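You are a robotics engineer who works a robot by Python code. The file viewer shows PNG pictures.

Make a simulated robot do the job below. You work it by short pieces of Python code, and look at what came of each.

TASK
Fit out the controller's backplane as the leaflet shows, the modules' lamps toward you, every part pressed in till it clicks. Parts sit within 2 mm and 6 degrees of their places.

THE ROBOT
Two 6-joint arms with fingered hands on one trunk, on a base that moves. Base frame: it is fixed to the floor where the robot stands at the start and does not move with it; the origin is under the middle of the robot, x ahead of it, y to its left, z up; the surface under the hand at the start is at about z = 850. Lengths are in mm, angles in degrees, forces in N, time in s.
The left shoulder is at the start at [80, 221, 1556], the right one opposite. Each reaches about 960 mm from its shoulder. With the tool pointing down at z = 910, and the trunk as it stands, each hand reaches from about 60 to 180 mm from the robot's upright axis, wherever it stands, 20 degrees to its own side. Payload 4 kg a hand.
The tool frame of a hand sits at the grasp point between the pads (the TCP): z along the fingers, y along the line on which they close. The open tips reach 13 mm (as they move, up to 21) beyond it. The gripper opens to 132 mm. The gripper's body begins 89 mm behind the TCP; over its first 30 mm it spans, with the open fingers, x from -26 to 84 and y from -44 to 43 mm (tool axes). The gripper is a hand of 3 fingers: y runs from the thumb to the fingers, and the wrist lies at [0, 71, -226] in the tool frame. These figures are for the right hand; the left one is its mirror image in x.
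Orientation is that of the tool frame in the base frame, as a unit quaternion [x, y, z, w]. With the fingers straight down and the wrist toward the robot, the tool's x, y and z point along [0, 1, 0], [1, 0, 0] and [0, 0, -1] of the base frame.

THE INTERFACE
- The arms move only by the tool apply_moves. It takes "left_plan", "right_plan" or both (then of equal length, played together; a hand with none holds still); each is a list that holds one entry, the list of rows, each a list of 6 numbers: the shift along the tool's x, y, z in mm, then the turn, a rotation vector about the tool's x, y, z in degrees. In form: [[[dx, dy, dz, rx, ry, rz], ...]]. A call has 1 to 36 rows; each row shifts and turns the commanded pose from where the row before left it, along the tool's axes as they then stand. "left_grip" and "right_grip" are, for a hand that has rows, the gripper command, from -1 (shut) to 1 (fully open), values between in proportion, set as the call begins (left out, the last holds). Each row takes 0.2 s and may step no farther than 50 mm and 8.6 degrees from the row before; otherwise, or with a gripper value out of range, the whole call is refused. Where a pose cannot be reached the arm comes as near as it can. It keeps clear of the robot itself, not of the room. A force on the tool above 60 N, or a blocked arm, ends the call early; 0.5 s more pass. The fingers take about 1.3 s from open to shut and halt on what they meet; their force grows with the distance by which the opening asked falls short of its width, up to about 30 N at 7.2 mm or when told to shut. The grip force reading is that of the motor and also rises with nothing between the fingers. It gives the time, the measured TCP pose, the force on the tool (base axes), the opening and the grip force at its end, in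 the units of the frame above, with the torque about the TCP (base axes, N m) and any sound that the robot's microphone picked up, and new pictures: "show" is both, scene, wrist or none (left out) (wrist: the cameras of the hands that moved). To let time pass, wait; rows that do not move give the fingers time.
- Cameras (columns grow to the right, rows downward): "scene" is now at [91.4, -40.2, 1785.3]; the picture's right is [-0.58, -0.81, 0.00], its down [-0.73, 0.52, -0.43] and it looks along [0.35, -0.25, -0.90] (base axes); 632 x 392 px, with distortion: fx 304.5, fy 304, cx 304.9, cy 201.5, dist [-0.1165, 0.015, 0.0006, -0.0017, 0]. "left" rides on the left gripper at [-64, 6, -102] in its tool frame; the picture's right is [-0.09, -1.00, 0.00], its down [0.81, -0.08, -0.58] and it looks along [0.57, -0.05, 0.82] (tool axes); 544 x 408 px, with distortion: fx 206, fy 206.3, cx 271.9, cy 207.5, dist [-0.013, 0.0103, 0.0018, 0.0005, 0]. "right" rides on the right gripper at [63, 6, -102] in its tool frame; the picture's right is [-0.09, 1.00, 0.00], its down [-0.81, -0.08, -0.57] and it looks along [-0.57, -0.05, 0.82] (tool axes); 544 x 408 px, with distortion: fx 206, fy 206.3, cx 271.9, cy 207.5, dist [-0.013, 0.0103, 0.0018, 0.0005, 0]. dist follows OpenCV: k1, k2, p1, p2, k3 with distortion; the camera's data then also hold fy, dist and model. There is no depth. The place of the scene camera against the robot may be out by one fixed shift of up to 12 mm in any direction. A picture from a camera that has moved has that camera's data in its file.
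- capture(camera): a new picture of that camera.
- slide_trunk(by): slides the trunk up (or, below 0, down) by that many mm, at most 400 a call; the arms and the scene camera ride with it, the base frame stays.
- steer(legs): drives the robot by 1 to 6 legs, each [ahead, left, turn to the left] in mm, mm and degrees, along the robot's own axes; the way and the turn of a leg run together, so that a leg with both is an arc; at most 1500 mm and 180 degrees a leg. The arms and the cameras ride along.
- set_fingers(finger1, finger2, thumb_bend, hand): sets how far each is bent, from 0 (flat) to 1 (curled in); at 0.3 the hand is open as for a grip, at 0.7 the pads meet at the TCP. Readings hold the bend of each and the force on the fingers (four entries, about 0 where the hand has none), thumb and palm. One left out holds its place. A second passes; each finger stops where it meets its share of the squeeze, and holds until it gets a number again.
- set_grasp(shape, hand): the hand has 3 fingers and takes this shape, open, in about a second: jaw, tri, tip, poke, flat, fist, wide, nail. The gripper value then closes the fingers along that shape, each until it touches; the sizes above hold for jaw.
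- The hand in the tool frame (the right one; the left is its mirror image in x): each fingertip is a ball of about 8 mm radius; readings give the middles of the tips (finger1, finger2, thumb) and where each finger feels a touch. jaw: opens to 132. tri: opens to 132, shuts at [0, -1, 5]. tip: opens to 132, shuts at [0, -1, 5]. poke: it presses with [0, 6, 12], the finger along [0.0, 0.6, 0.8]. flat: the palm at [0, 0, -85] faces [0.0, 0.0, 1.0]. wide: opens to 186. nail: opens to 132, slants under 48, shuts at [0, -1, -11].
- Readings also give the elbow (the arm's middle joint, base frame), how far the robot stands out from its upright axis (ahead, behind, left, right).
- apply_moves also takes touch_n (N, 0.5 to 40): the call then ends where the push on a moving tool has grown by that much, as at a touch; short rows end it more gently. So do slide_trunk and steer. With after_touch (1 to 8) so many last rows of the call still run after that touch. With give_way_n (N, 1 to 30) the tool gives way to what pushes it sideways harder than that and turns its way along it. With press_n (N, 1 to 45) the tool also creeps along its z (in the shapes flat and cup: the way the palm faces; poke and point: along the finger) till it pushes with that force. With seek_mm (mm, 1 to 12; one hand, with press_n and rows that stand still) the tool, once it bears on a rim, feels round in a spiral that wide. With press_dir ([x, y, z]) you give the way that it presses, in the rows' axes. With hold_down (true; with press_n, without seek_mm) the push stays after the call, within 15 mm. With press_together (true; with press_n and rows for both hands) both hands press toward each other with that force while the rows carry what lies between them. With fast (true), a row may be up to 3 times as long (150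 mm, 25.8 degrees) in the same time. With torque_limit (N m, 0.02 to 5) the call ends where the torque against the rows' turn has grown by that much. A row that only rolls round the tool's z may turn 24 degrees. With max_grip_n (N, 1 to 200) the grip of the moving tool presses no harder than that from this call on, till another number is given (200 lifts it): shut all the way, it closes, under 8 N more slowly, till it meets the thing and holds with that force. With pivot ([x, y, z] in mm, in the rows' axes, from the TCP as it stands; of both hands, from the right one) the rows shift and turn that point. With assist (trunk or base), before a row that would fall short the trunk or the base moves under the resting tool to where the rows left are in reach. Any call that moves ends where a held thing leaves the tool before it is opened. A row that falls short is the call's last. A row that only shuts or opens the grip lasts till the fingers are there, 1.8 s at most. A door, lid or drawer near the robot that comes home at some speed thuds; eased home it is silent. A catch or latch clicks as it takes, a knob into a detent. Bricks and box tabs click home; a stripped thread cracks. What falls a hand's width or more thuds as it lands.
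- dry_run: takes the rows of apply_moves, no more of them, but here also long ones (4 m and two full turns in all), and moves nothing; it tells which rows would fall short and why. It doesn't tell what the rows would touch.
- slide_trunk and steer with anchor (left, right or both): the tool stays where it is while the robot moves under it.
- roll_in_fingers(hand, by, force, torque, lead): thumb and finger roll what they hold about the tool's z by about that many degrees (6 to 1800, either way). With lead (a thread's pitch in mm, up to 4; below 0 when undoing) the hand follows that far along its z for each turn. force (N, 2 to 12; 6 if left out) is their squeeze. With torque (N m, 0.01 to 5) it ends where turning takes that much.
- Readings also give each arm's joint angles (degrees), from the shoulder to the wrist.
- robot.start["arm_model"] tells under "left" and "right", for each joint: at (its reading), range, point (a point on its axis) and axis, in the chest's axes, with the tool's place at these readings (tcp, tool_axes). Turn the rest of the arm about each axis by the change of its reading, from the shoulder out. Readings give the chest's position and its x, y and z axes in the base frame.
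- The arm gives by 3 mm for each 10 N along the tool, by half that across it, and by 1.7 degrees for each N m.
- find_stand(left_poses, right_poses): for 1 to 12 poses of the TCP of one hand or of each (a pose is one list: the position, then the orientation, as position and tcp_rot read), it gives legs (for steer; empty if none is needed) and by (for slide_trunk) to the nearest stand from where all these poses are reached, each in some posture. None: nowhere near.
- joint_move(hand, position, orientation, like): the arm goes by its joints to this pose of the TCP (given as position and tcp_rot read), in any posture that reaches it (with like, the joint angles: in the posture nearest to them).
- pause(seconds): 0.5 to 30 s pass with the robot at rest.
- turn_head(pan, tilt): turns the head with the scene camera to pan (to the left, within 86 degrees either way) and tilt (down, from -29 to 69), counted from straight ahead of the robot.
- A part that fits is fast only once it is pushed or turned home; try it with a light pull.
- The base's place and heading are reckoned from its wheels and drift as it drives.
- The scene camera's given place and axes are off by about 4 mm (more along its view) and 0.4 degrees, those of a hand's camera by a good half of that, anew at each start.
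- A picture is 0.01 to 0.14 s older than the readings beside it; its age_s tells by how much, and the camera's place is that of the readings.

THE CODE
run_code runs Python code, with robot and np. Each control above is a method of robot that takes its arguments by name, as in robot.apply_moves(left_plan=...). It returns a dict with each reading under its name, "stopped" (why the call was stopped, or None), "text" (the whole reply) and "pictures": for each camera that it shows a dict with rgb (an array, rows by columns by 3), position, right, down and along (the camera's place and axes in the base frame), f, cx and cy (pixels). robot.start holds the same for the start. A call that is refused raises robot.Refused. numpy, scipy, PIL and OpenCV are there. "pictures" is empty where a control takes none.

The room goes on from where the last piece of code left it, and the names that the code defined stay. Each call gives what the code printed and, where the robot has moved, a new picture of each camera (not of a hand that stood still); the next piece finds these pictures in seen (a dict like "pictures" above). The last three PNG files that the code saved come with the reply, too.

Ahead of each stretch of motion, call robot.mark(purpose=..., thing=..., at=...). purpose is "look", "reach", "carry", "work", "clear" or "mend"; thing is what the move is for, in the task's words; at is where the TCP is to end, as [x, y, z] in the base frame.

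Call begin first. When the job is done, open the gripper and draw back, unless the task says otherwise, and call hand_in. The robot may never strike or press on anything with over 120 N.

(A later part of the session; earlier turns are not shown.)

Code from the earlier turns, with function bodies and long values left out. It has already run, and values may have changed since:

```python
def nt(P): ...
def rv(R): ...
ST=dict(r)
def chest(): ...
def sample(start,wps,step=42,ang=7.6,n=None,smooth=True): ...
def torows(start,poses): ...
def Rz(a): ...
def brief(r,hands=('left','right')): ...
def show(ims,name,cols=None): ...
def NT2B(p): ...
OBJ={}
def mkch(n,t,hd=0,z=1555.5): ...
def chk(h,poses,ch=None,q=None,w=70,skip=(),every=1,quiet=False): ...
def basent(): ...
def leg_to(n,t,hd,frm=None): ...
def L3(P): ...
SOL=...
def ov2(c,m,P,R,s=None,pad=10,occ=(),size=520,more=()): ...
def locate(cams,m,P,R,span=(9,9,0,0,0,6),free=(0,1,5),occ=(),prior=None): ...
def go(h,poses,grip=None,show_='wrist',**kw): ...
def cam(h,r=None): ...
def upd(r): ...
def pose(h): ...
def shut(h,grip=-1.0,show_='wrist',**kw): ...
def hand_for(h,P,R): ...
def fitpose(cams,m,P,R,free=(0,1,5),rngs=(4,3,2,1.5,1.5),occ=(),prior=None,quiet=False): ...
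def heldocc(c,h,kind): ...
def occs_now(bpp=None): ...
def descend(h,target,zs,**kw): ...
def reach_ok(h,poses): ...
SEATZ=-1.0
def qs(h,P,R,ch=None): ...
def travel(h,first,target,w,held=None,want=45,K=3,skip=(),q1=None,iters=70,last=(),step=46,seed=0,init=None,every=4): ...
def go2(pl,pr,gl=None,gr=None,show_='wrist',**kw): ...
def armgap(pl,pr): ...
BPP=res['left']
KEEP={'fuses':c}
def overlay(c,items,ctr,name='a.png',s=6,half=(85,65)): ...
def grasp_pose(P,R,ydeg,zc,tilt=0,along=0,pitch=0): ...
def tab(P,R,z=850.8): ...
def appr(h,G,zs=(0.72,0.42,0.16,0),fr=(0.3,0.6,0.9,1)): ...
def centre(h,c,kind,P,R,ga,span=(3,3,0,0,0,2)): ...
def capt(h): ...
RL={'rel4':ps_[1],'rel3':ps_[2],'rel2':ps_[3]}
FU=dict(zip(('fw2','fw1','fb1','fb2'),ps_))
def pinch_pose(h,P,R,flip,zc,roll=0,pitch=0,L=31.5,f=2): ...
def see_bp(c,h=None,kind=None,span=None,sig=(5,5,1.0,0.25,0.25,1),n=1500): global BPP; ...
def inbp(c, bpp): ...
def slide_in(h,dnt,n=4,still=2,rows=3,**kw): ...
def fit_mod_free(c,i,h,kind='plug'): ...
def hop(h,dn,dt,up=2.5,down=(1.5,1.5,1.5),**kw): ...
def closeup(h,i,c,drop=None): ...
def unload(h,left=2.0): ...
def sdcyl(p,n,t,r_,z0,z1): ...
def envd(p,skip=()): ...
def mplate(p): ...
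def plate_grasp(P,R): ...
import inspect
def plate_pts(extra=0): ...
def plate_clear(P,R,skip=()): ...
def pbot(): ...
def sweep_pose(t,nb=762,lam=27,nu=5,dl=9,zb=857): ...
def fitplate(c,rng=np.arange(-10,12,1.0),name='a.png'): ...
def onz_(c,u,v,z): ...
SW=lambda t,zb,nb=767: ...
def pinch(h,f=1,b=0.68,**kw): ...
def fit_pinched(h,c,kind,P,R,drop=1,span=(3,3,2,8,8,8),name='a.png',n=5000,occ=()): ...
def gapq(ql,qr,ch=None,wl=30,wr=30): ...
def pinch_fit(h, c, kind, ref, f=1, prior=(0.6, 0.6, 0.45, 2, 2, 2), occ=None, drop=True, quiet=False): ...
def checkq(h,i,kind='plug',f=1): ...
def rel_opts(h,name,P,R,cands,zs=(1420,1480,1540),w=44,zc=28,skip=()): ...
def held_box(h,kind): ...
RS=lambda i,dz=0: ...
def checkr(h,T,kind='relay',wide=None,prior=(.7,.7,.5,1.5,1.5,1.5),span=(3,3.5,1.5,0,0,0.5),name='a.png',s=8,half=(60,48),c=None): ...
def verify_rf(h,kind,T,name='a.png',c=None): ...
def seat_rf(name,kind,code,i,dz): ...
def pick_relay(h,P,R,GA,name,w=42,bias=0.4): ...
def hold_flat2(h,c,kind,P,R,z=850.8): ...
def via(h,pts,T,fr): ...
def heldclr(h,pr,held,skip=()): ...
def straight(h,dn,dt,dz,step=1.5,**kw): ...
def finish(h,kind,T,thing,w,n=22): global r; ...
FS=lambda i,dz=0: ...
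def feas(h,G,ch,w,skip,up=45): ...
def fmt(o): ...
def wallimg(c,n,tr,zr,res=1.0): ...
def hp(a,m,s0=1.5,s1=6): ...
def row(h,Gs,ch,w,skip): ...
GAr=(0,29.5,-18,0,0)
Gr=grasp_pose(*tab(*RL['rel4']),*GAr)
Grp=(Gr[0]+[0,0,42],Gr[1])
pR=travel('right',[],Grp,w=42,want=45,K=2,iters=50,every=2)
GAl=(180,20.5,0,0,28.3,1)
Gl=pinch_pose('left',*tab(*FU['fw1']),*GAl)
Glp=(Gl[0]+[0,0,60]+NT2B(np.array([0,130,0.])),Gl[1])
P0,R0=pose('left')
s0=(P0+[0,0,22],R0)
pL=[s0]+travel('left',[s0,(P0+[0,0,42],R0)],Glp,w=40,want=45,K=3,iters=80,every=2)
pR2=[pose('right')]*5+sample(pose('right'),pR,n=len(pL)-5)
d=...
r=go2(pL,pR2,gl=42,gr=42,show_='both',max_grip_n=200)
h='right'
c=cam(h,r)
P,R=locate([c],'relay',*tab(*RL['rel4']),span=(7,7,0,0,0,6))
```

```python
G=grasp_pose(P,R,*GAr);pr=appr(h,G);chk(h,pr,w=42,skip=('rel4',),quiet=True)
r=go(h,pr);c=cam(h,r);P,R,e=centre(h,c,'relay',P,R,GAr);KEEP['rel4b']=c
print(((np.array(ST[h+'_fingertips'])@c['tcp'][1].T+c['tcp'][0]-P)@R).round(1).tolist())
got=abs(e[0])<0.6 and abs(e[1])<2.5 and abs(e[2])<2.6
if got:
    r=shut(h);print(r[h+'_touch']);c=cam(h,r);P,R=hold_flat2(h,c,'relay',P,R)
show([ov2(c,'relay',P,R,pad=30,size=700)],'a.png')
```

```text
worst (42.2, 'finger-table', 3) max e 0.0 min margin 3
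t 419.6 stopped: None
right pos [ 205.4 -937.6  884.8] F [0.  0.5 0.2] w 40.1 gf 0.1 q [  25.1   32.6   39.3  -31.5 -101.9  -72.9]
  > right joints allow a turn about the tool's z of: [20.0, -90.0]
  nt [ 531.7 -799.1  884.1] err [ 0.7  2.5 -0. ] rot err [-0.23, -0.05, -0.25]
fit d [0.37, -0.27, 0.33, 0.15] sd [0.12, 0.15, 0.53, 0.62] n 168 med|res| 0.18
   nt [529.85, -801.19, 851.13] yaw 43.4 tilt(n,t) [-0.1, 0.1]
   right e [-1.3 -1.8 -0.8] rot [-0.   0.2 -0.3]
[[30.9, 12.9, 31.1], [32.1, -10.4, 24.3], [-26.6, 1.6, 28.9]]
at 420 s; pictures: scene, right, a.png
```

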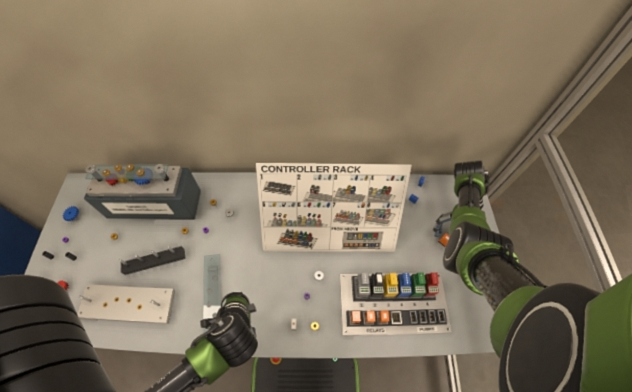

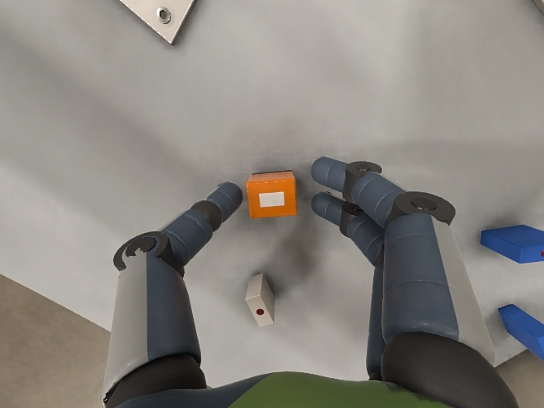

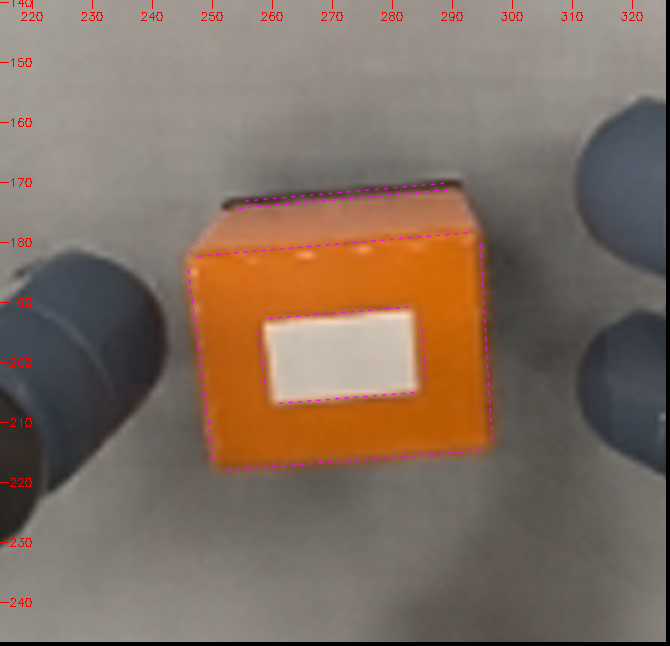

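```python
P0,R0=pose(h);d=R0@(e*np.array([0.9,0.85,0.5]))
r=go(h,[(P0+d*0.7,R0),(P0+d,R0)]);c=cam(h,r);P,R,e=centre(h,c,'relay',P,R,GAr)
got=abs(e[0])<0.65 and abs(e[1])<2.5 and abs(e[2])<2.6
if got:
    r=shut(h);print(r[h+'_touch']);c=cam(h,r);P,R=hold_flat2(h,c,'relay',P,R)
show([ov2(c,'relay',P,R,pad=30,size=700)],'a.png')
```

```text
t 420.4 stopped: None
right pos [ 203.8 -938.6  884.6] F [-0.2  0.1  1. ] w 40.1 gf 0.0 q [  25.3   32.6   39.3  -31.6 -101.8  -73. ]
  > right joints allow a turn about the tool's z of: [20.0, -90.0]
  nt [ 530.3 -800.9  884.4] err [-1.2  0.1  0.3] rot err [0.01, 0.03, -0.1]
fit d [0.14, -0.26, 0.52, 0.08] sd [0.12, 0.15, 0.54, 0.64] n 168 med|res| 0.21
   nt [529.01, -801.24, 851.32] yaw 43.8 tilt(n,t) [-0.1, 0.1]
   right e [-0.5 -0.1 -0.4] rot [ 0.1  0.2 -0.7]
t 421.8 stopped: None
right pos [ 203.5 -939.   884.6] F [-0.1  0.2  0.1] w 23.9 gf 30.3 q [  25.3   32.7   39.2  -31.6 -101.8  -73. ]
  > right joints allow a turn about the tool's z of: [20.0, -90.0]
  tips [[12.6, 19.3, 3.7], [-11.8, 19.2, 4.9], [0.1, -19.1, 3.6]] ff [15.4, 14.3, 0.0, 0.1, 29.8, 0.0] T [0.03, 0.03, 0.0] nt [ 530.2 -801.4  884.4]
[[10.8, 13.6, 5.1], [-11.3, 14.7, 4.8], [1.0, -13.7, 2.9]]
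fit d [-0.26, 0.43, 0.07, 1.66, 0.31, 0.4] sd [0.86, 0.17, 0.29, 0.33, 1.39, 0.71] n 159 med|res| 0.09
   nt [529.89, -801.52, 850.87] yaw 44.3 tilt(n,t) [1.1, 0.4]
  inh [-10.2  -0.2  32. ]
  tips in part [[19.2, 13.0, 34.1], [18.8, -10.0, 25.7], [-19.3, 1.7, 29.8]] touch [[13.5, 11.8, 32.1], [14.3, -9.4, 25.8], [-13.9, 2.3, 30.9]] [15.4, 14.3, 0.0, 0.1, 29.8, 0.0]
at 422 s; pictures: scene, right, a.png
```

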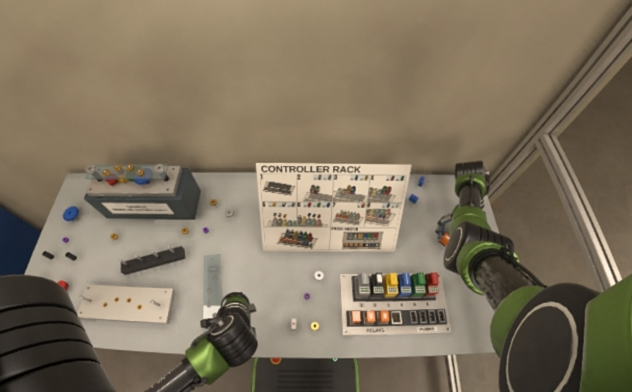

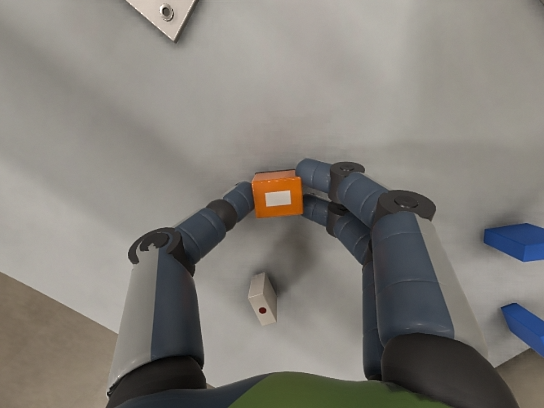

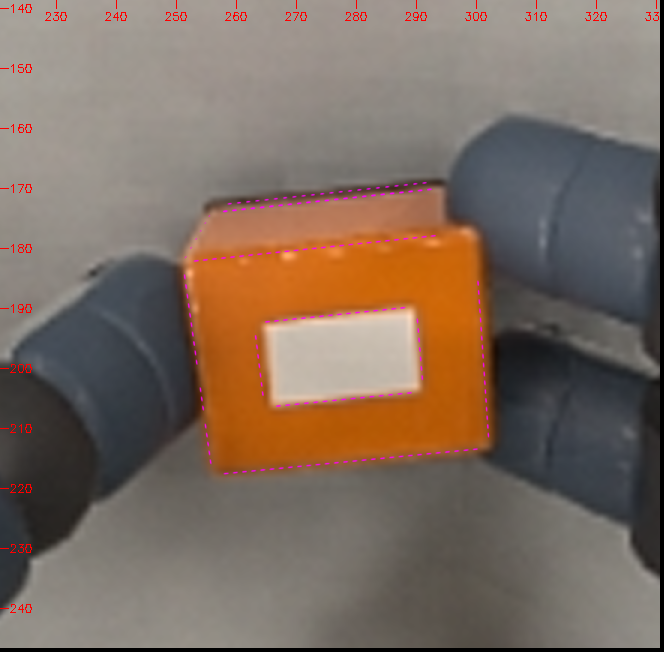

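```python
del OBJ['rel4']
RS4=lambda dz=0:(RS(4,dz)[0],RS(4)[1]@Rz(180))
T=hand_for(h,*RS4(44));P0,R0=pose(h);print(nt(T[0]),qs(h,*T),qs(h,*hand_for(h,*RS4())))
s0=(P0+[0,0,14],R0)
pr=travel(h,[s0,(P0+[0,0,28],R0)],T,w=26,held=held_box(h,'relay'),want=30,K=3,iters=80,every=1);heldclr(h,pr,held_box(h,'relay'));print(reach_ok(h,pr+[hand_for(h,*RS4(20)),hand_for(h,*RS4(-3))]),armgap([pose('left')],pr))
```

```text
[ 290.8 -604.6  943.1] [array([ -19.3,  -44.3,  126.6,  -33.1,  -52.8, -152.5])] [array([ -19.3,  -42.2,  118.3,  -36. ,  -47.7, -147.9])]
path cost 119 clear [25, 29, 33, 38, 43, 48, 54, 59, 58, 57, 58, 53, 50, 44, 40, 35, 33, 33, 34, 36, 37, 38, 37, 35, 33, 33, 30, 21]
0 [ 527.  -801.6  915.1] [  25.1   29.4   49.9  -33.5 -106.9  -79.8] e0.0 69 finger-fw2
1 [ 514.9 -802.8  922.3] [  24.8   25.7   57.1  -36.4 -105.9  -88.8] e0.0 78 finger-fw2
2 [ 500.1 -804.   931.4] [  24.4   21.6   64.9  -39.2 -104.6  -97.7] e0.0 83 finger-bpl
3 [ 482.4 -804.8  941.5] [  23.9   16.9   73.5  -41.9 -102.6 -106. ] e0.0 75 finger-bpl
4 [ 462.3 -804.1  952.5] [  23.2   11.1   83.1  -44.3  -99.8 -113.3] e0.0 70 finger-red
5 [ 440.6 -800.1  964. ] [  22.2    4.8   92.8  -46.1  -96.2 -119.2] e0.0 58 finger-pred
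6 [ 418.1 -791.6  974.7] [  20.6   -1.7  101.6  -47.3  -92.2 -124.2] e0.0 51 finger-pred
7 [ 395.7 -779.7  983.1] [  18.6   -8.   108.8  -47.9  -88.2 -128.6] e0.0 42 finger-pred
8 [ 374.5 -766.1  988.2] [  16.2  -13.8  114.4  -48.2  -84.4 -132.7] e0.0 35 finger-pred
9 [ 355.7 -752.4  991.1] [  13.5  -19.   118.6  -48.   -80.8 -136.5] e0.0 34 finger-pred
10 [ 339.6 -738.7  992.3] [  10.6  -23.8  121.9  -47.6  -77.3 -140. ] e0.0 44 finger-pred
11 [ 326.7 -724.8  991.9] [   7.3  -28.1  124.4  -46.8  -73.9 -143.1] e0.0 54 finger-pred
12 [ 317.3 -709.9  989.5] [   3.7  -31.9  126.1  -45.5  -70.5 -145.8] e0.0 51 finger-pred
13 [ 311.2 -693.1  984.5] [  -0.2  -35.3  127.3  -43.8  -66.9 -147.9] e0.0 50 finger-pred
14 [ 307.5 -673.6  976.7] [  -4.6  -38.   127.7  -41.6  -63.5 -149.6] e0.0 45 finger-green
15 [ 304.  -651.8  966.6] [  -9.2  -40.3  127.7  -39.   -60.  -150.8] e0.0 37 finger-green
16 [ 299.  -628.4  955. ] [ -14.1  -42.4  127.2  -36.1  -56.4 -151.8] e0.0 31 finger-blue
17 [ 290.8 -604.6  943.1] [ -19.3  -44.3  126.6  -33.1  -52.8 -152.5] e0.0 28 finger-yellow
worst (28.2, 'finger-yellow', 17) max e 0.0 min margin 3
rows 18
['table 28', 'table 35', 'table 44', 'table 54', 'bpl 58', 'bpl 58', 'red 60', 'pred 51', 'pred 41', 'pred 33', 'red 34', 'red 35', 'red 38', 'red 38', 'green 35', 'green 33', 'blue 36', 'r3 21']
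True [360, 343, 326, 307, 287, 267, 252, 244, 245, 252, 265, 270, 275, 264, 248, 235, 225, 218]
at 422 s; pictures: scene
```

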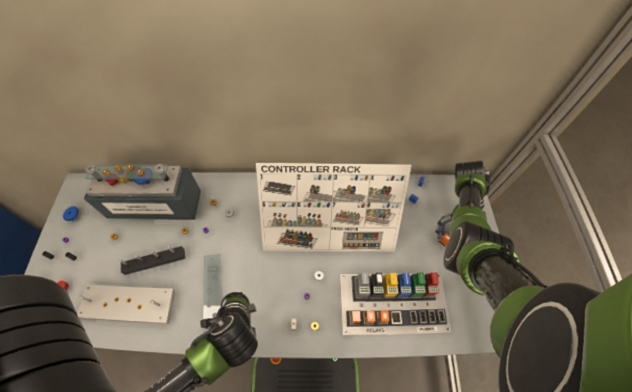

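```python
robot.mark(purpose='carry',thing='orange relay',at=L3(hand_for(h,*RS4())[0]))
r=go(h,[s0]+pr);print(r['right_finger forces'],r['right_fingertips'],r['right_touch'])
c=checkr(h,RS4,wide=(2,1.5,0.3,1.5,3,4),span=(6,6,2,0,0,0.8),prior=(.7,.7,.3,1,1.5,1.5))
```

```text
t 427.0 stopped: None
right pos [  50.8 -668.6  943.6] F [ 0.   0.1 -0.8] w 23.9 gf 29.8 q [ -19.2  -44.5  126.6  -33.1  -52.2 -152.5]
  > right joints allow a turn about the tool's z of: [90.0, -10.0]
  nt [ 290.4 -604.5  943.4] err [-0.4  0.1  0.3] rot err [0.11, -0.08, 0.12]
[15.2, 13.9, 0.0, 0.0, 28.8, 0.1] [[12.6, 19.3, 3.7], [-11.8, 19.2, 4.9], [0.1, -19.1, 3.6]] [[9.7, 15.2, 5.2], [-11.0, 13.3, 5.1], [0.8, -14.1, 3.5]]
  inh [-10.3  -1.3  31.8]
fit d [-0.03, 0.17, 0.08, 0.26, 0.07, 0.05] sd [0.05, 0.05, 0.09, 0.06, 0.07, 0.03] n 3063 med|res| 0.17
  bp nt [377.46, -610.63, 852.07] yaw -0.3 tilt(n,t) [0.1, -0.3]
  held shift (np.float64(0.0), 0)
fit d [0.11, 0.28, 0.09, 0.63, 0.0, -0.04] sd [0.52, 0.18, 0.29, 0.38, 0.85, 0.73] n 160 med|res| 0.33
  inh [-10.1  -1.2  31.8]
  tips in part [[18.9, 13.3, 34.5], [19.1, -9.7, 26.2], [-19.3, 1.6, 29.0]] touch [[14.9, 11.0, 32.0], [13.2, -8.8, 26.0], [-14.4, 2.2, 29.6]] [15.2, 13.9, 0.0, 0.0, 28.8, 0.1]
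  part - seat: d [-0.7, -1.06, 43.69] rot [0.52, 2.12, -0.35]
at 427 s; pictures: scene, right, a.png
```

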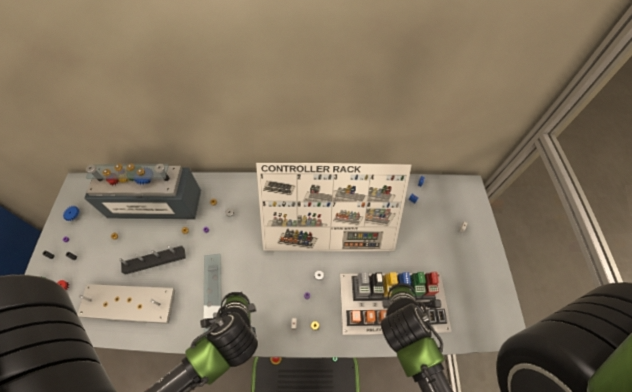

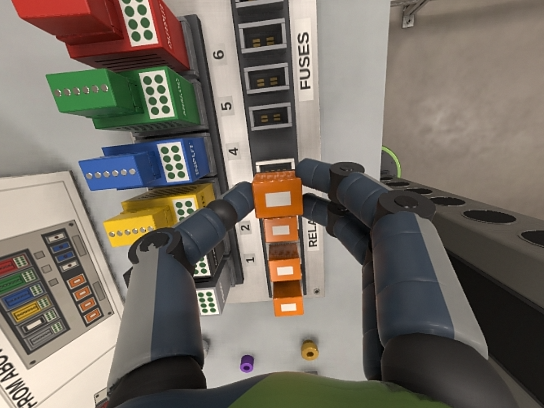

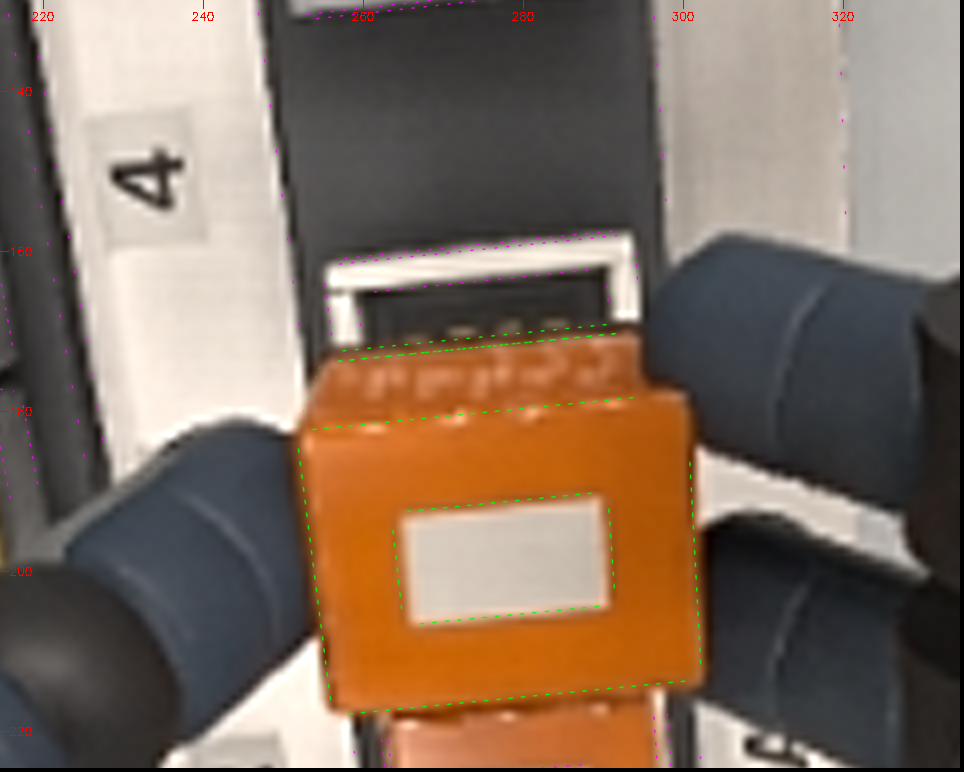

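```python
KEEP['aud1']=(c,BPP,heldocc(c,h,'relay'))
r=descend(h,RS4(),[33,21,13.5,11.8]);print(r['right_finger forces'],r['right_fingertips'])
c=checkr(h,RS4,s=10,half=(45,42),prior=(.7,.7,.3,.7,1.5,1.5));KEEP['aud2']=(c,BPP,heldocc(c,h,'relay'))
```

```text
t 428.1 stopped: None
right pos [  49.5 -670.   912.9] F [ 0.4 -0.2  0.7] w 23.9 gf 29.9 q [ -15.6  -42.4  121.2  -30.5  -48.8 -156. ]
  > right joints allow a turn about the tool's z of: [90.0, 0.0]
  nt [ 290.7 -606.1  912.7] err [-0.2 -0.4  1.2] rot err [-0.09, -0.1, 0.21]
[15.2, 13.8, 0.0, 0.1, 29.0, 0.1] [[12.6, 19.3, 3.7], [-11.8, 19.2, 4.9], [0.1, -19.1, 3.6]]
fit d [-0.01, 0.13, 0.15, 0.14, 0.01, 0.02] sd [0.05, 0.04, 0.06, 0.05, 0.05, 0.02] n 3316 med|res| 0.17
  bp nt [377.29, -610.04, 851.62] yaw -0.2 tilt(n,t) [0.0, -0.1]
  held shift (np.float64(0.5), 0)
fit d [-0.04, 0.19, 0.12, 0.61, -0.2, -0.29] sd [0.51, 0.15, 0.28, 0.31, 0.85, 0.63] n 159 med|res| 0.15
  inh [-9.8 -0.7 31.8]
  tips in part [[18.5, 13.6, 34.1], [18.7, -9.5, 26.1], [-19.7, 1.7, 28.9]] touch [[13.7, 11.9, 31.8], [13.5, -8.8, 26.3], [-14.6, 0.5, 30.2]] [15.2, 13.8, 0.0, 0.1, 29.0, 0.1]
  part - seat: d [0.39, 1.16, 13.71] rot [0.59, -0.16, -0.14]
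at 428 s; pictures: scene, right, a.png
```

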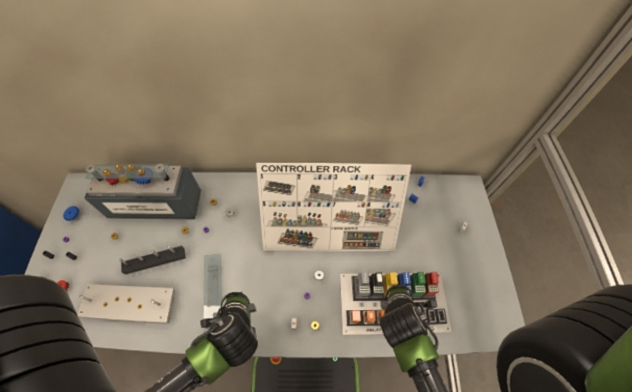

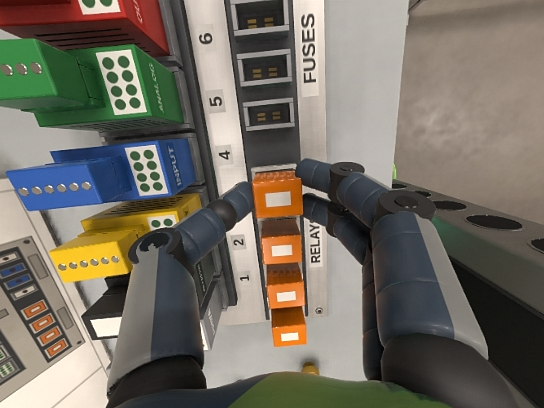

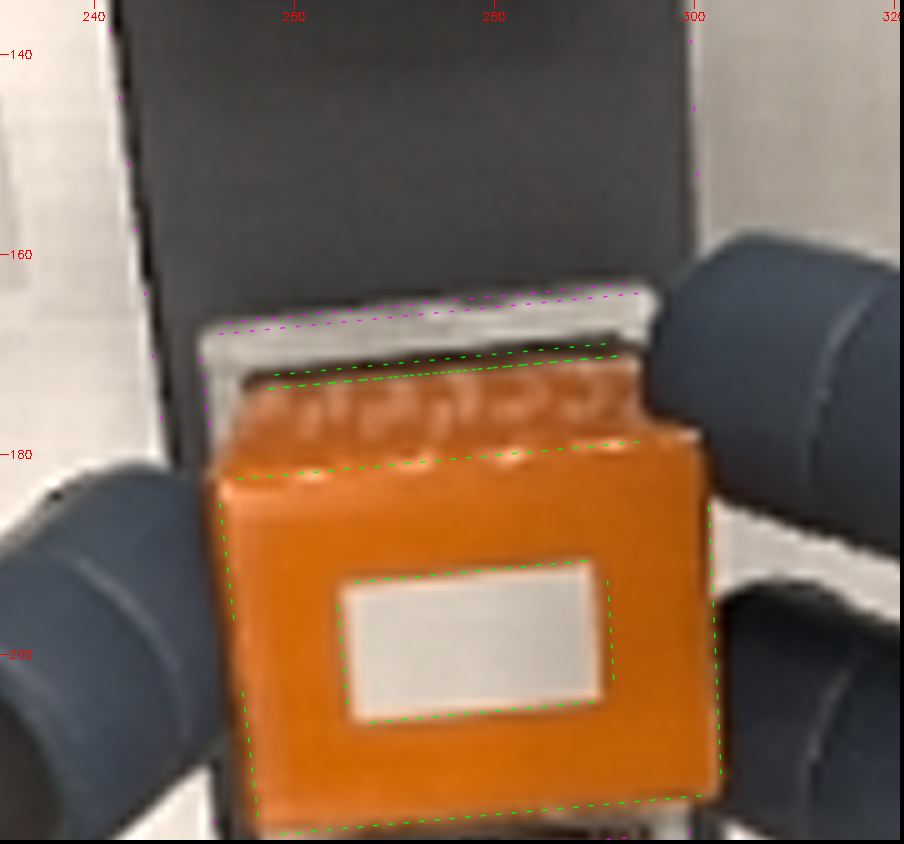

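```python
r=straight(h,0.0,0.85,14)
c=checkr(h,RS4,s=10,half=(45,42),prior=(.7,.7,.3,.7,1.5,1.5))
```

```text
t 431.0 stopped: stopped in row 12 (right hand): the force on the tool changed by as much as was asked; the commanded pose now lies on the row's line, as far along as the tool got
right pos [  53.4 -669.3  903.2] F [-1.3 -0.5  0.1] w 24.5 gf 30.4 q [ -16.5  -41.8  119.4  -31.5  -48.1 -154.2]
  > right joints allow a turn about the tool's z of: [100.0, 0.0]
  > stopped in row 12 (right hand): the force on the tool changed by as much as was asked; the commanded pose now lies on the row's line, as far along as the tool got
  nt [ 292.1 -604.6  904. ] err [1.3 0.6 5.3] rot err [-0.02, -0.02, -0.0]
  F nt [-1.  -0.9  0.1] [-0.02, 0.02, 0.02] [[12.6, 19.3, 3.7], [-11.8, 19.2, 4.9], [0.2, -20.4, 3.6]] [16.5, 14.3, 0.0, 0.0, 30.5, 0.0]
fit d [0.01, 0.04, 0.04, 0.02, -0.01, 0.0] sd [0.04, 0.04, 0.07, 0.05, 0.05, 0.02] n 3344 med|res| 0.16
  bp nt [378.27, -610.31, 852.11] yaw -0.3 tilt(n,t) [-0.0, -0.0]
  held shift (np.float64(-1.0), 0)
fit d [0.26, 0.42, 0.16, 0.95, 0.17, -0.73] sd [0.54, 0.16, 0.28, 0.31, 0.89, 0.64] n 161 med|res| 0.18
  inh [-9.4 -1.5 31.7]
  tips in part [[19.0, 14.0, 33.8], [19.5, -9.2, 26.2], [-20.4, 1.5, 28.7]] touch [[13.7, 11.5, 32.5], [14.1, -8.2, 25.8], [-13.5, 1.2, 29.0]] [16.5, 14.3, 0.0, 0.0, 30.5, 0.0]
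  part - seat: d [-0.71, -0.01, 4.65] rot [1.43, 0.02, -0.82]
at 431 s; pictures: scene, right, a.png
```

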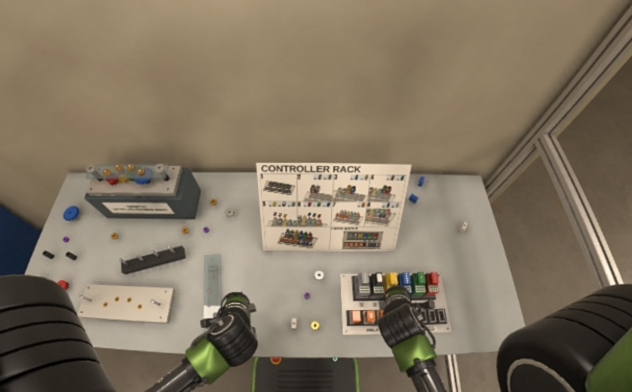

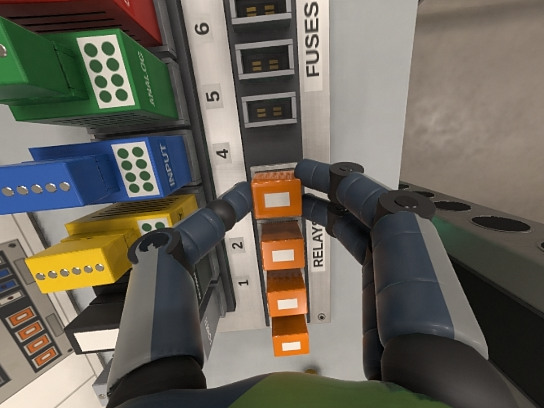

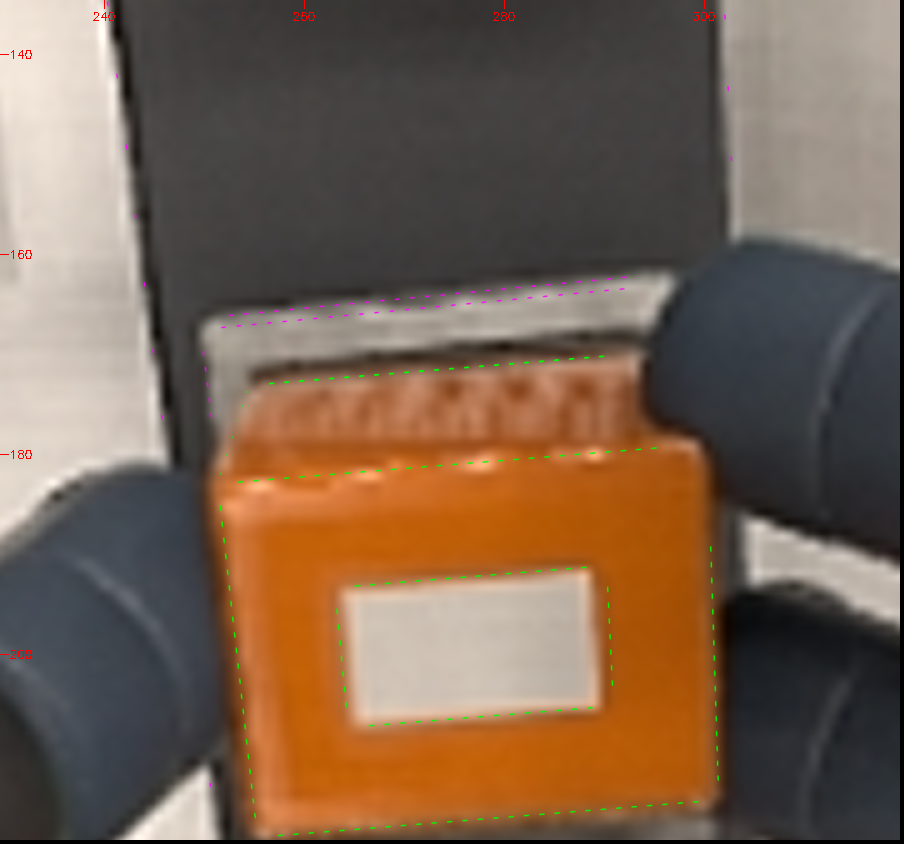

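```python
def verify_rf(h,kind,T,name='a.png',c=None):
    c=c or cam(h,r);m,oc=see_bp(c,span=(2.5,3,0,0,0,0.5));o=occs_now()+[(SOL['bp'],*BPP)];P0,R0=T()
    P,R=fitpose([c],kind,P0,R0,range(6),(2,1.5,1.2),o,prior=(.3,.3,3,.6,.6,.6));print('  against seat',(R0.T@(P-P0)).round(2),np.degrees(rv(R0.T@R)).round(1))
    overlay(c,[(kind,P,R,o,(0,255,0)),(m,*BPP,[(SOL[kind],P,R)],(255,0,255))],P+[0,0,14],name,s=9,half=(50,45));return c,P,R
ok=finish(h,'relay',RS4,'orange relay',39,n=21)
if not ok: c=checkr(h,RS4,s=10,half=(45,42))
```

```text
t 432.9 stopped: None
right pos [  52.2 -668.9  897.1] F [-2.6 -0.8 14.4] w 25.3 gf 29.6 q [ -16.9  -41.3  118.   -32.4  -47.6 -153.3]
  > right joints allow a turn about the tool's z of: [100.0, 0.0]
  > heard: snap
  moved [-0.5  0.5 -6.9] T [-0.01, 0.09, -0.01] [('left_mean force', [0.21, 0.02, -0.05]), ('right_mean force', [-2.06, -1.53, 13.42])]
True [17.8, 16.6, 0.0, 0.0, 32.3, 0.2] [[12.6, 19.3, 3.7], [-11.8, 19.2, 4.9], [1.1, -18.9, 2.1]]
t 433.8 stopped: None
right pos [  52.6 -669.1  897.9] F [-0.4  0.1  0.2] w 25.2 gf 21.5 q [ -16.6  -41.5  118.3  -32.   -47.5 -153.6]
  > right joints allow a turn about the tool's z of: [100.0, 0.0]
  nt [ 292.1 -604.3  897.9] err [ 0.9  0.2 -4.8] rot err [0.25, 0.13, 0.04]
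  F nt [-0.4 -0.1  0.2]
t 435.0 stopped: None
right pos [  52.5 -668.9  897.9] F [ 0.7 -0.8  0.7] w 38.6 gf 0.0 q [ -16.5  -41.5  118.3  -31.9  -47.4 -153.6]
  > right joints allow a turn about the tool's z of: [100.0, 0.0]
  tips [[11.5, 27.4, 5.3], [-12.5, 27.0, 6.2], [1.3, -28.3, 4.3]] ff [0.1, 0.0, 0.1, 0.1, 0.0, 0.0] T [0.0, 0.02, 0.03] nt [ 292.1 -603.2  898.3]
fit d [-0.04, -0.06, -0.04, -0.07, 0.07, -0.04] sd [0.04, 0.04, 0.07, 0.04, 0.05, 0.02] n 3501 med|res| 0.15
  bp nt [378.43, -609.04, 851.83] yaw -0.2 tilt(n,t) [0.1, 0.1]
fit d [-0.04, -0.09, 1.83, 0.35, -0.13, 0.02] sd [0.23, 0.25, 0.66, 0.4, 0.39, 0.47] n 123 med|res| 0.18
  against seat [-0.  -0.1  1.8] [ 0.3 -0.1  0. ]
at 435 s; pictures: scene, right, a.png
```

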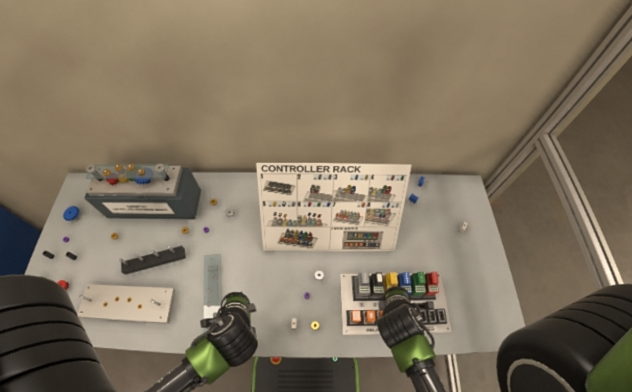

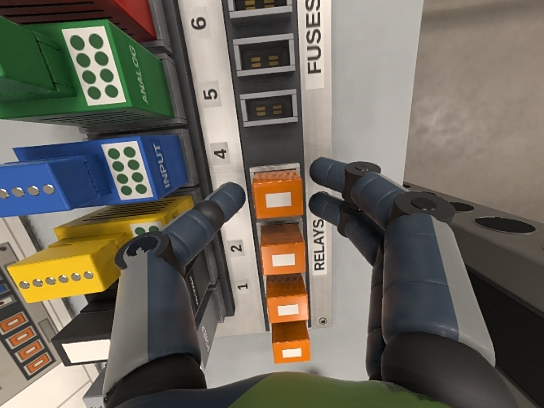

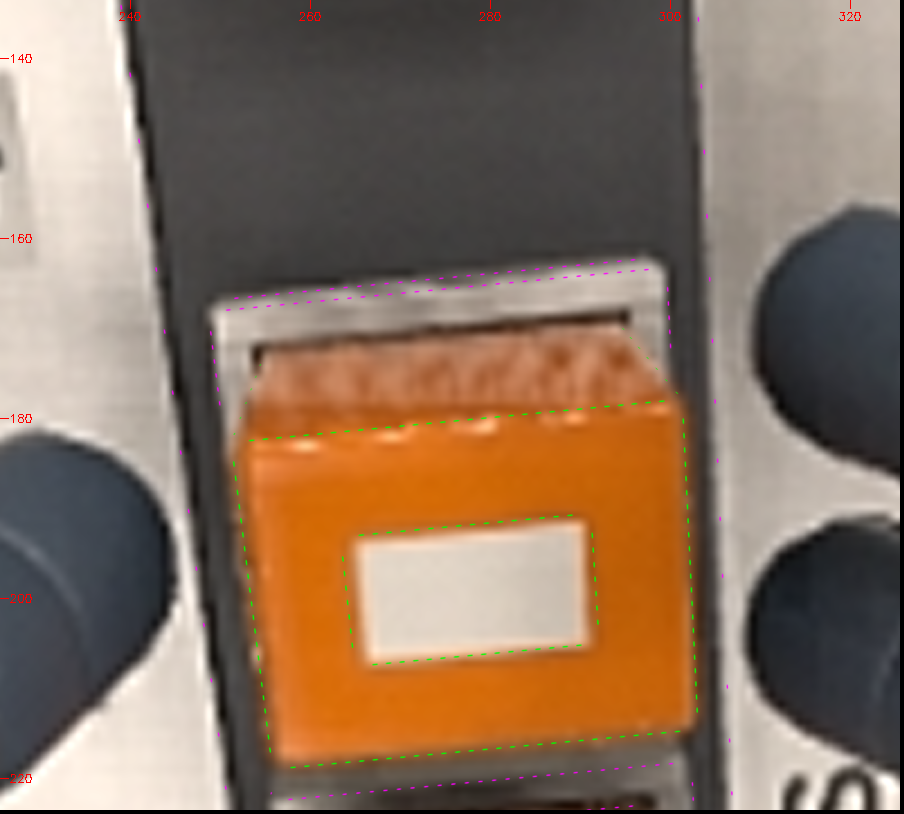

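```python
seat_rf('r4','relay','r',4,SEATZ);KEEP['aud3']=(cam(h,r),BPP,None)
for k,cc in (('fw2',KEEP['rel4a']),('fb1',KEEP['rel4a']),('fb2',KEEP['rel4a']),('fw2',KEEP['rel4b'])):
    P,R=locate([cc],'fuse',*tab(*FU[k]),span=(5,5,0,0,0,5))
for bt in (-465,-490):
  for z in (1480,1510):
    ch=mkch(55,bt,0.4,z);print('== base',bt,'z',z)
    for roll,pitch in ((13,0),):
        print('  fb1 w',roll,row('right',[grasp_pose(*tab(*FU['fb1']),90,20,roll,0,pitch)],ch,30,('fb1',)),'->',row('right',[grasp_pose(*FS(3),90,20,roll,0,pitch)],ch,26,('bpl',)))
    for roll in (0,):
        print('  fb2 p',roll,row('right',[pinch_pose('right',*tab(*FU['fb2']),0,20,roll,5,28.3,1)],ch,40,('fb2',)),'->',row('right',[pinch_pose('right',*FS(2),180,20,roll,p_,28.3,1) for p_ in (0,-5)],ch,30,('bpl',)))
        print('  fw2 p',roll,row('right',[pinch_pose('right',*tab(*FU['fw2']),0,20,roll,0,28.3,1)],ch,40,('fw2',)),'->',row('right',[pinch_pose('right',*FS(1),180,20,roll,p_,28.3,1) for p_ in (0,-5)],ch,40,('bpl',)))
        print('  fw1 L',roll,row('left',[pinch_pose('left',*tab(*FU['fw1']),180,20,roll,0,28.3,1)],ch,42,('fw1',)),'->',row('left',[pinch_pose('left',*FS(4),180,20,roll,p_,28.3,1) for p_ in (0,-5)],ch,30,('bpl',)))
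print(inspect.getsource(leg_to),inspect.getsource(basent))
```

```text
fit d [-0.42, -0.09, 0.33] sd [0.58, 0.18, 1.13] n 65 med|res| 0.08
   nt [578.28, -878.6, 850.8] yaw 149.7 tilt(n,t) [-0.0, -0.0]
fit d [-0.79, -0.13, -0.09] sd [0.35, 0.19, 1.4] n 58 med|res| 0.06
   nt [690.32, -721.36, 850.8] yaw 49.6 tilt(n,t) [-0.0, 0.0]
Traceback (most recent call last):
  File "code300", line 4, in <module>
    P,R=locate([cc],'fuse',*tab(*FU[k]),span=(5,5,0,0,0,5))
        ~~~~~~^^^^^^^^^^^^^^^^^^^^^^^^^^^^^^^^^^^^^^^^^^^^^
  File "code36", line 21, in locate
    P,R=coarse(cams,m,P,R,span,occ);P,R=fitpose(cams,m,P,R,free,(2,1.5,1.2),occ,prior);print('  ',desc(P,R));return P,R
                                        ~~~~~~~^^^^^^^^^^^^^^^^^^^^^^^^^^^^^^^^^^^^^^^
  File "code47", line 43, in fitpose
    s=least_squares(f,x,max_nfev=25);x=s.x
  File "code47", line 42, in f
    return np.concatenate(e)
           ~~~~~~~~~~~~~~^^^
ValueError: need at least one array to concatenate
at 435 s; pictures: none, as the robot has not moved
```

```python
for bt in (-465,-490):
  for z in (1480,1510):
    ch=mkch(55,bt,0.4,z);print('== base',bt,'z',z)
    for roll,pitch in ((13,0),):
        print('  fb1 w',roll,row('right',[grasp_pose(*tab(*FU['fb1']),90,20,roll,0,pitch)],ch,30,('fb1',)),'->',row('right',[grasp_pose(*FS(3),90,20,roll,0,pitch)],ch,26,('bpl',)))
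    for roll in (0,):
        print('  fb2 p',roll,row('right',[pinch_pose('right',*tab(*FU['fb2']),0,20,roll,5,28.3,1)],ch,40,('fb2',)),'->',row('right',[pinch_pose('right',*FS(2),180,20,roll,p_,28.3,1) for p_ in (0,-5)],ch,30,('bpl',)))
        print('  fw2 p',roll,row('right',[pinch_pose('right',*tab(*FU['fw2']),0,20,roll,0,28.3,1)],ch,40,('fw2',)),'->',row('right',[pinch_pose('right',*FS(1),180,20,roll,p_,28.3,1) for p_ in (0,-5)],ch,40,('bpl',)))
        print('  fw1 L',roll,row('left',[pinch_pose('left',*tab(*FU['fw1']),180,20,roll,0,28.3,1)],ch,42,('fw1',)),'->',row('left',[pinch_pose('left',*FS(4),180,20,roll,p_,28.3,1) for p_ in (0,-5)],ch,30,('bpl',)))
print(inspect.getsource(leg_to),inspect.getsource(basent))
```

```text
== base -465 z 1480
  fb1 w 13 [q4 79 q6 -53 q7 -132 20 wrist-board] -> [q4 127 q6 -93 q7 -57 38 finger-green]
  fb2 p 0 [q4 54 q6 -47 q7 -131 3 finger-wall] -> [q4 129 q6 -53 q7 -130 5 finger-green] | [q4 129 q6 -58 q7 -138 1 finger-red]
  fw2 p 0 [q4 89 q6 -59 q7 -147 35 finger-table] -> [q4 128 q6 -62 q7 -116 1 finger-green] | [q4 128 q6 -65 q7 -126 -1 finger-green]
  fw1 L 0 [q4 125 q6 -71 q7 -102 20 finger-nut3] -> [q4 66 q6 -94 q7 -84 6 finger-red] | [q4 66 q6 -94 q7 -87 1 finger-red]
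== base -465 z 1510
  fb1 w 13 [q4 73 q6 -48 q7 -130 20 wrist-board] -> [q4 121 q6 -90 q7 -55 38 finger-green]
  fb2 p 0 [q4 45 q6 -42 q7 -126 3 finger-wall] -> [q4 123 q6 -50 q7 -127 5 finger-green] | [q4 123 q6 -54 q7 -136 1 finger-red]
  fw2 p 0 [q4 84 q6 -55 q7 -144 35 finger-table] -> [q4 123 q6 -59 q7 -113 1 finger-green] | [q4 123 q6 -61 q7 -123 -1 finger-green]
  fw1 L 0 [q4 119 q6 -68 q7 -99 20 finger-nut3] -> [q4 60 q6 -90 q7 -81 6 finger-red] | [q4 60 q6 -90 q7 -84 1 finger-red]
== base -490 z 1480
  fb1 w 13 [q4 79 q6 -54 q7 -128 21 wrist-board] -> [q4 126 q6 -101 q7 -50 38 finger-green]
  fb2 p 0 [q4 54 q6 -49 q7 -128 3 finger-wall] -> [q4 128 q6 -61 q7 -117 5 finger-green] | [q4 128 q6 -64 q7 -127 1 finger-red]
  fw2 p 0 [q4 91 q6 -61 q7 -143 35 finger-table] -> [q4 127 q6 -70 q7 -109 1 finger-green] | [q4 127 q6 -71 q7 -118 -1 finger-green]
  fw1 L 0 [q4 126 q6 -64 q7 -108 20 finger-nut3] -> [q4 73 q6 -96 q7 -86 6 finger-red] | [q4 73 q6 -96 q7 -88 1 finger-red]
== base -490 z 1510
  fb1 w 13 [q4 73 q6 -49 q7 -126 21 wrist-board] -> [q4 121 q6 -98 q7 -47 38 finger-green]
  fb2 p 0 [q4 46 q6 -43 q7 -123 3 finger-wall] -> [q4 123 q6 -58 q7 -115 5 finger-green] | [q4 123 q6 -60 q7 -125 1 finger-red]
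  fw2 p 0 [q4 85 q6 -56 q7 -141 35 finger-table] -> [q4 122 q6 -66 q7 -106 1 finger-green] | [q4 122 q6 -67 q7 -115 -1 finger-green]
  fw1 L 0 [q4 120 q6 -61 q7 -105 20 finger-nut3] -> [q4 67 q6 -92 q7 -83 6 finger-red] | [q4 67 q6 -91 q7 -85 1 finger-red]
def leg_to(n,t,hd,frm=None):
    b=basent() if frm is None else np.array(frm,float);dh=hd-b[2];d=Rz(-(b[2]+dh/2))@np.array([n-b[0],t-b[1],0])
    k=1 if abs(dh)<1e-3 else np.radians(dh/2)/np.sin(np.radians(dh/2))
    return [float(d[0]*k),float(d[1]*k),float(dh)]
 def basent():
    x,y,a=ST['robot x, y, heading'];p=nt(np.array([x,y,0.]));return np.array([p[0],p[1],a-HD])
at 435 s; pictures: none, as the robot has not moved
```

```python
P0,R0=pose(h);pr=[(P0+[0,0,22],R0),(P0+NT2B(np.array([-3,-2,52.])),R0),(P0+NT2B(np.array([-3,-8,82.])),R0)]
chk(h,pr,w=39)
robot.mark(purpose='clear',thing='orange relay',at=L3(pr[-1][0]))
r=go(h,pr);c=cam(h,r);m,oc=see_bp(c,span=(3,3,1,0,0,0.5));KEEP['aud4']=(c,BPP,None)
print(ST['stands out'])
leg=leg_to(55,-480,0.4);print(leg)
robot.mark(purpose='reach',thing='blue fuse',at=L3(grasp_pose(*tab(*FU['fb1']),90,20,13)[0]))
r=upd(robot.steer(legs=[leg]));brief(r);print(basent(),chest()[0],nt(pose('left')[0]),nt(pose('right')[0]))
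cr=capt('right');cl=capt('left');BPPE=BPP
m,oc=see_bp(cr,span=(8,8,2,0,0,1.2),n=3000)
overlay(cr,[(m,*BPP,(),(255,0,255))],BPP[0]+BPP[1]@[-50,-60,20],s=3,half=(180,150))
```

```text
0 [ 292.1 -603.2  920.3] [ -16.4  -42.1  122.2  -30.1  -50.4 -156.3] e0.0 8 finger-yellow
1 [ 289.1 -605.2  950.3] [ -15.8  -43.8  127.9  -28.3  -53.6 -159.5] e0.0 30 finger-yellow
2 [ 289.1 -611.2  980.3] [ -12.5  -45.   133.4  -25.1  -55.9 -165.4] e0.0 51 finger-blue
worst (7.9, 'finger-yellow', 0) max e 0.0 min margin 1
t 436.3 stopped: None
right pos [  45.6 -676.2  979.2] F [-0.7 -0.3 -0.5] w 39.6 gf 0.0 q [ -12.   -45.9  133.8  -25.   -55.1 -165.5]
  > right joints allow a turn about the tool's z of: [80.0, 0.0]
  nt [ 287.9 -612.6  979.8] err [-1.2 -1.4 -0.5] rot err [0.03, 0.02, -0.1]
fit d [-0.04, 0.11, 0.06, 0.21, 0.1, 0.03] sd [0.06, 0.05, 0.13, 0.05, 0.08, 0.03] n 3003 med|res| 0.13
  bp nt [378.62, -609.74, 850.87] yaw -0.3 tilt(n,t) [0.1, -0.2]
[305.0, 290.0, 469.0, 331.0]
[-1.5143431592811687, -135.12120112435338, -2.1094237467877974e-15]
t 438.6 stopped: None
left pos [ 139.7 -399.9  935.4] F [ 0.   0.2 -0.6] w 41.2 gf 0.1 q [ -47.8  -42.7  126.1  -38.7  -68.  -106.8]
right pos [  -6.2 -800.1  979.7] F [ 0.1 -0.3 -0.4] w 39.6 gf 0.0 q [ -12.1  -45.9  133.8  -25.1  -55.2 -165.3]
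[  53.3 -482.5   -0.2] [-126.1 -466.8 1538.5] [ 275.4 -321.8  935.4] [ 284.9 -747.7  979.7]
fit d [0.04, 0.02, 0.02, 0.02, -0.08, -0.0] sd [0.08, 0.1, 0.2, 0.09, 0.12, 0.04] n 1944 med|res| 0.13
  bp nt [378.19, -611.41, 850.72] yaw -0.4 tilt(n,t) [-0.1, -0.0]
at 439 s; pictures: scene, right, left, a.png
```

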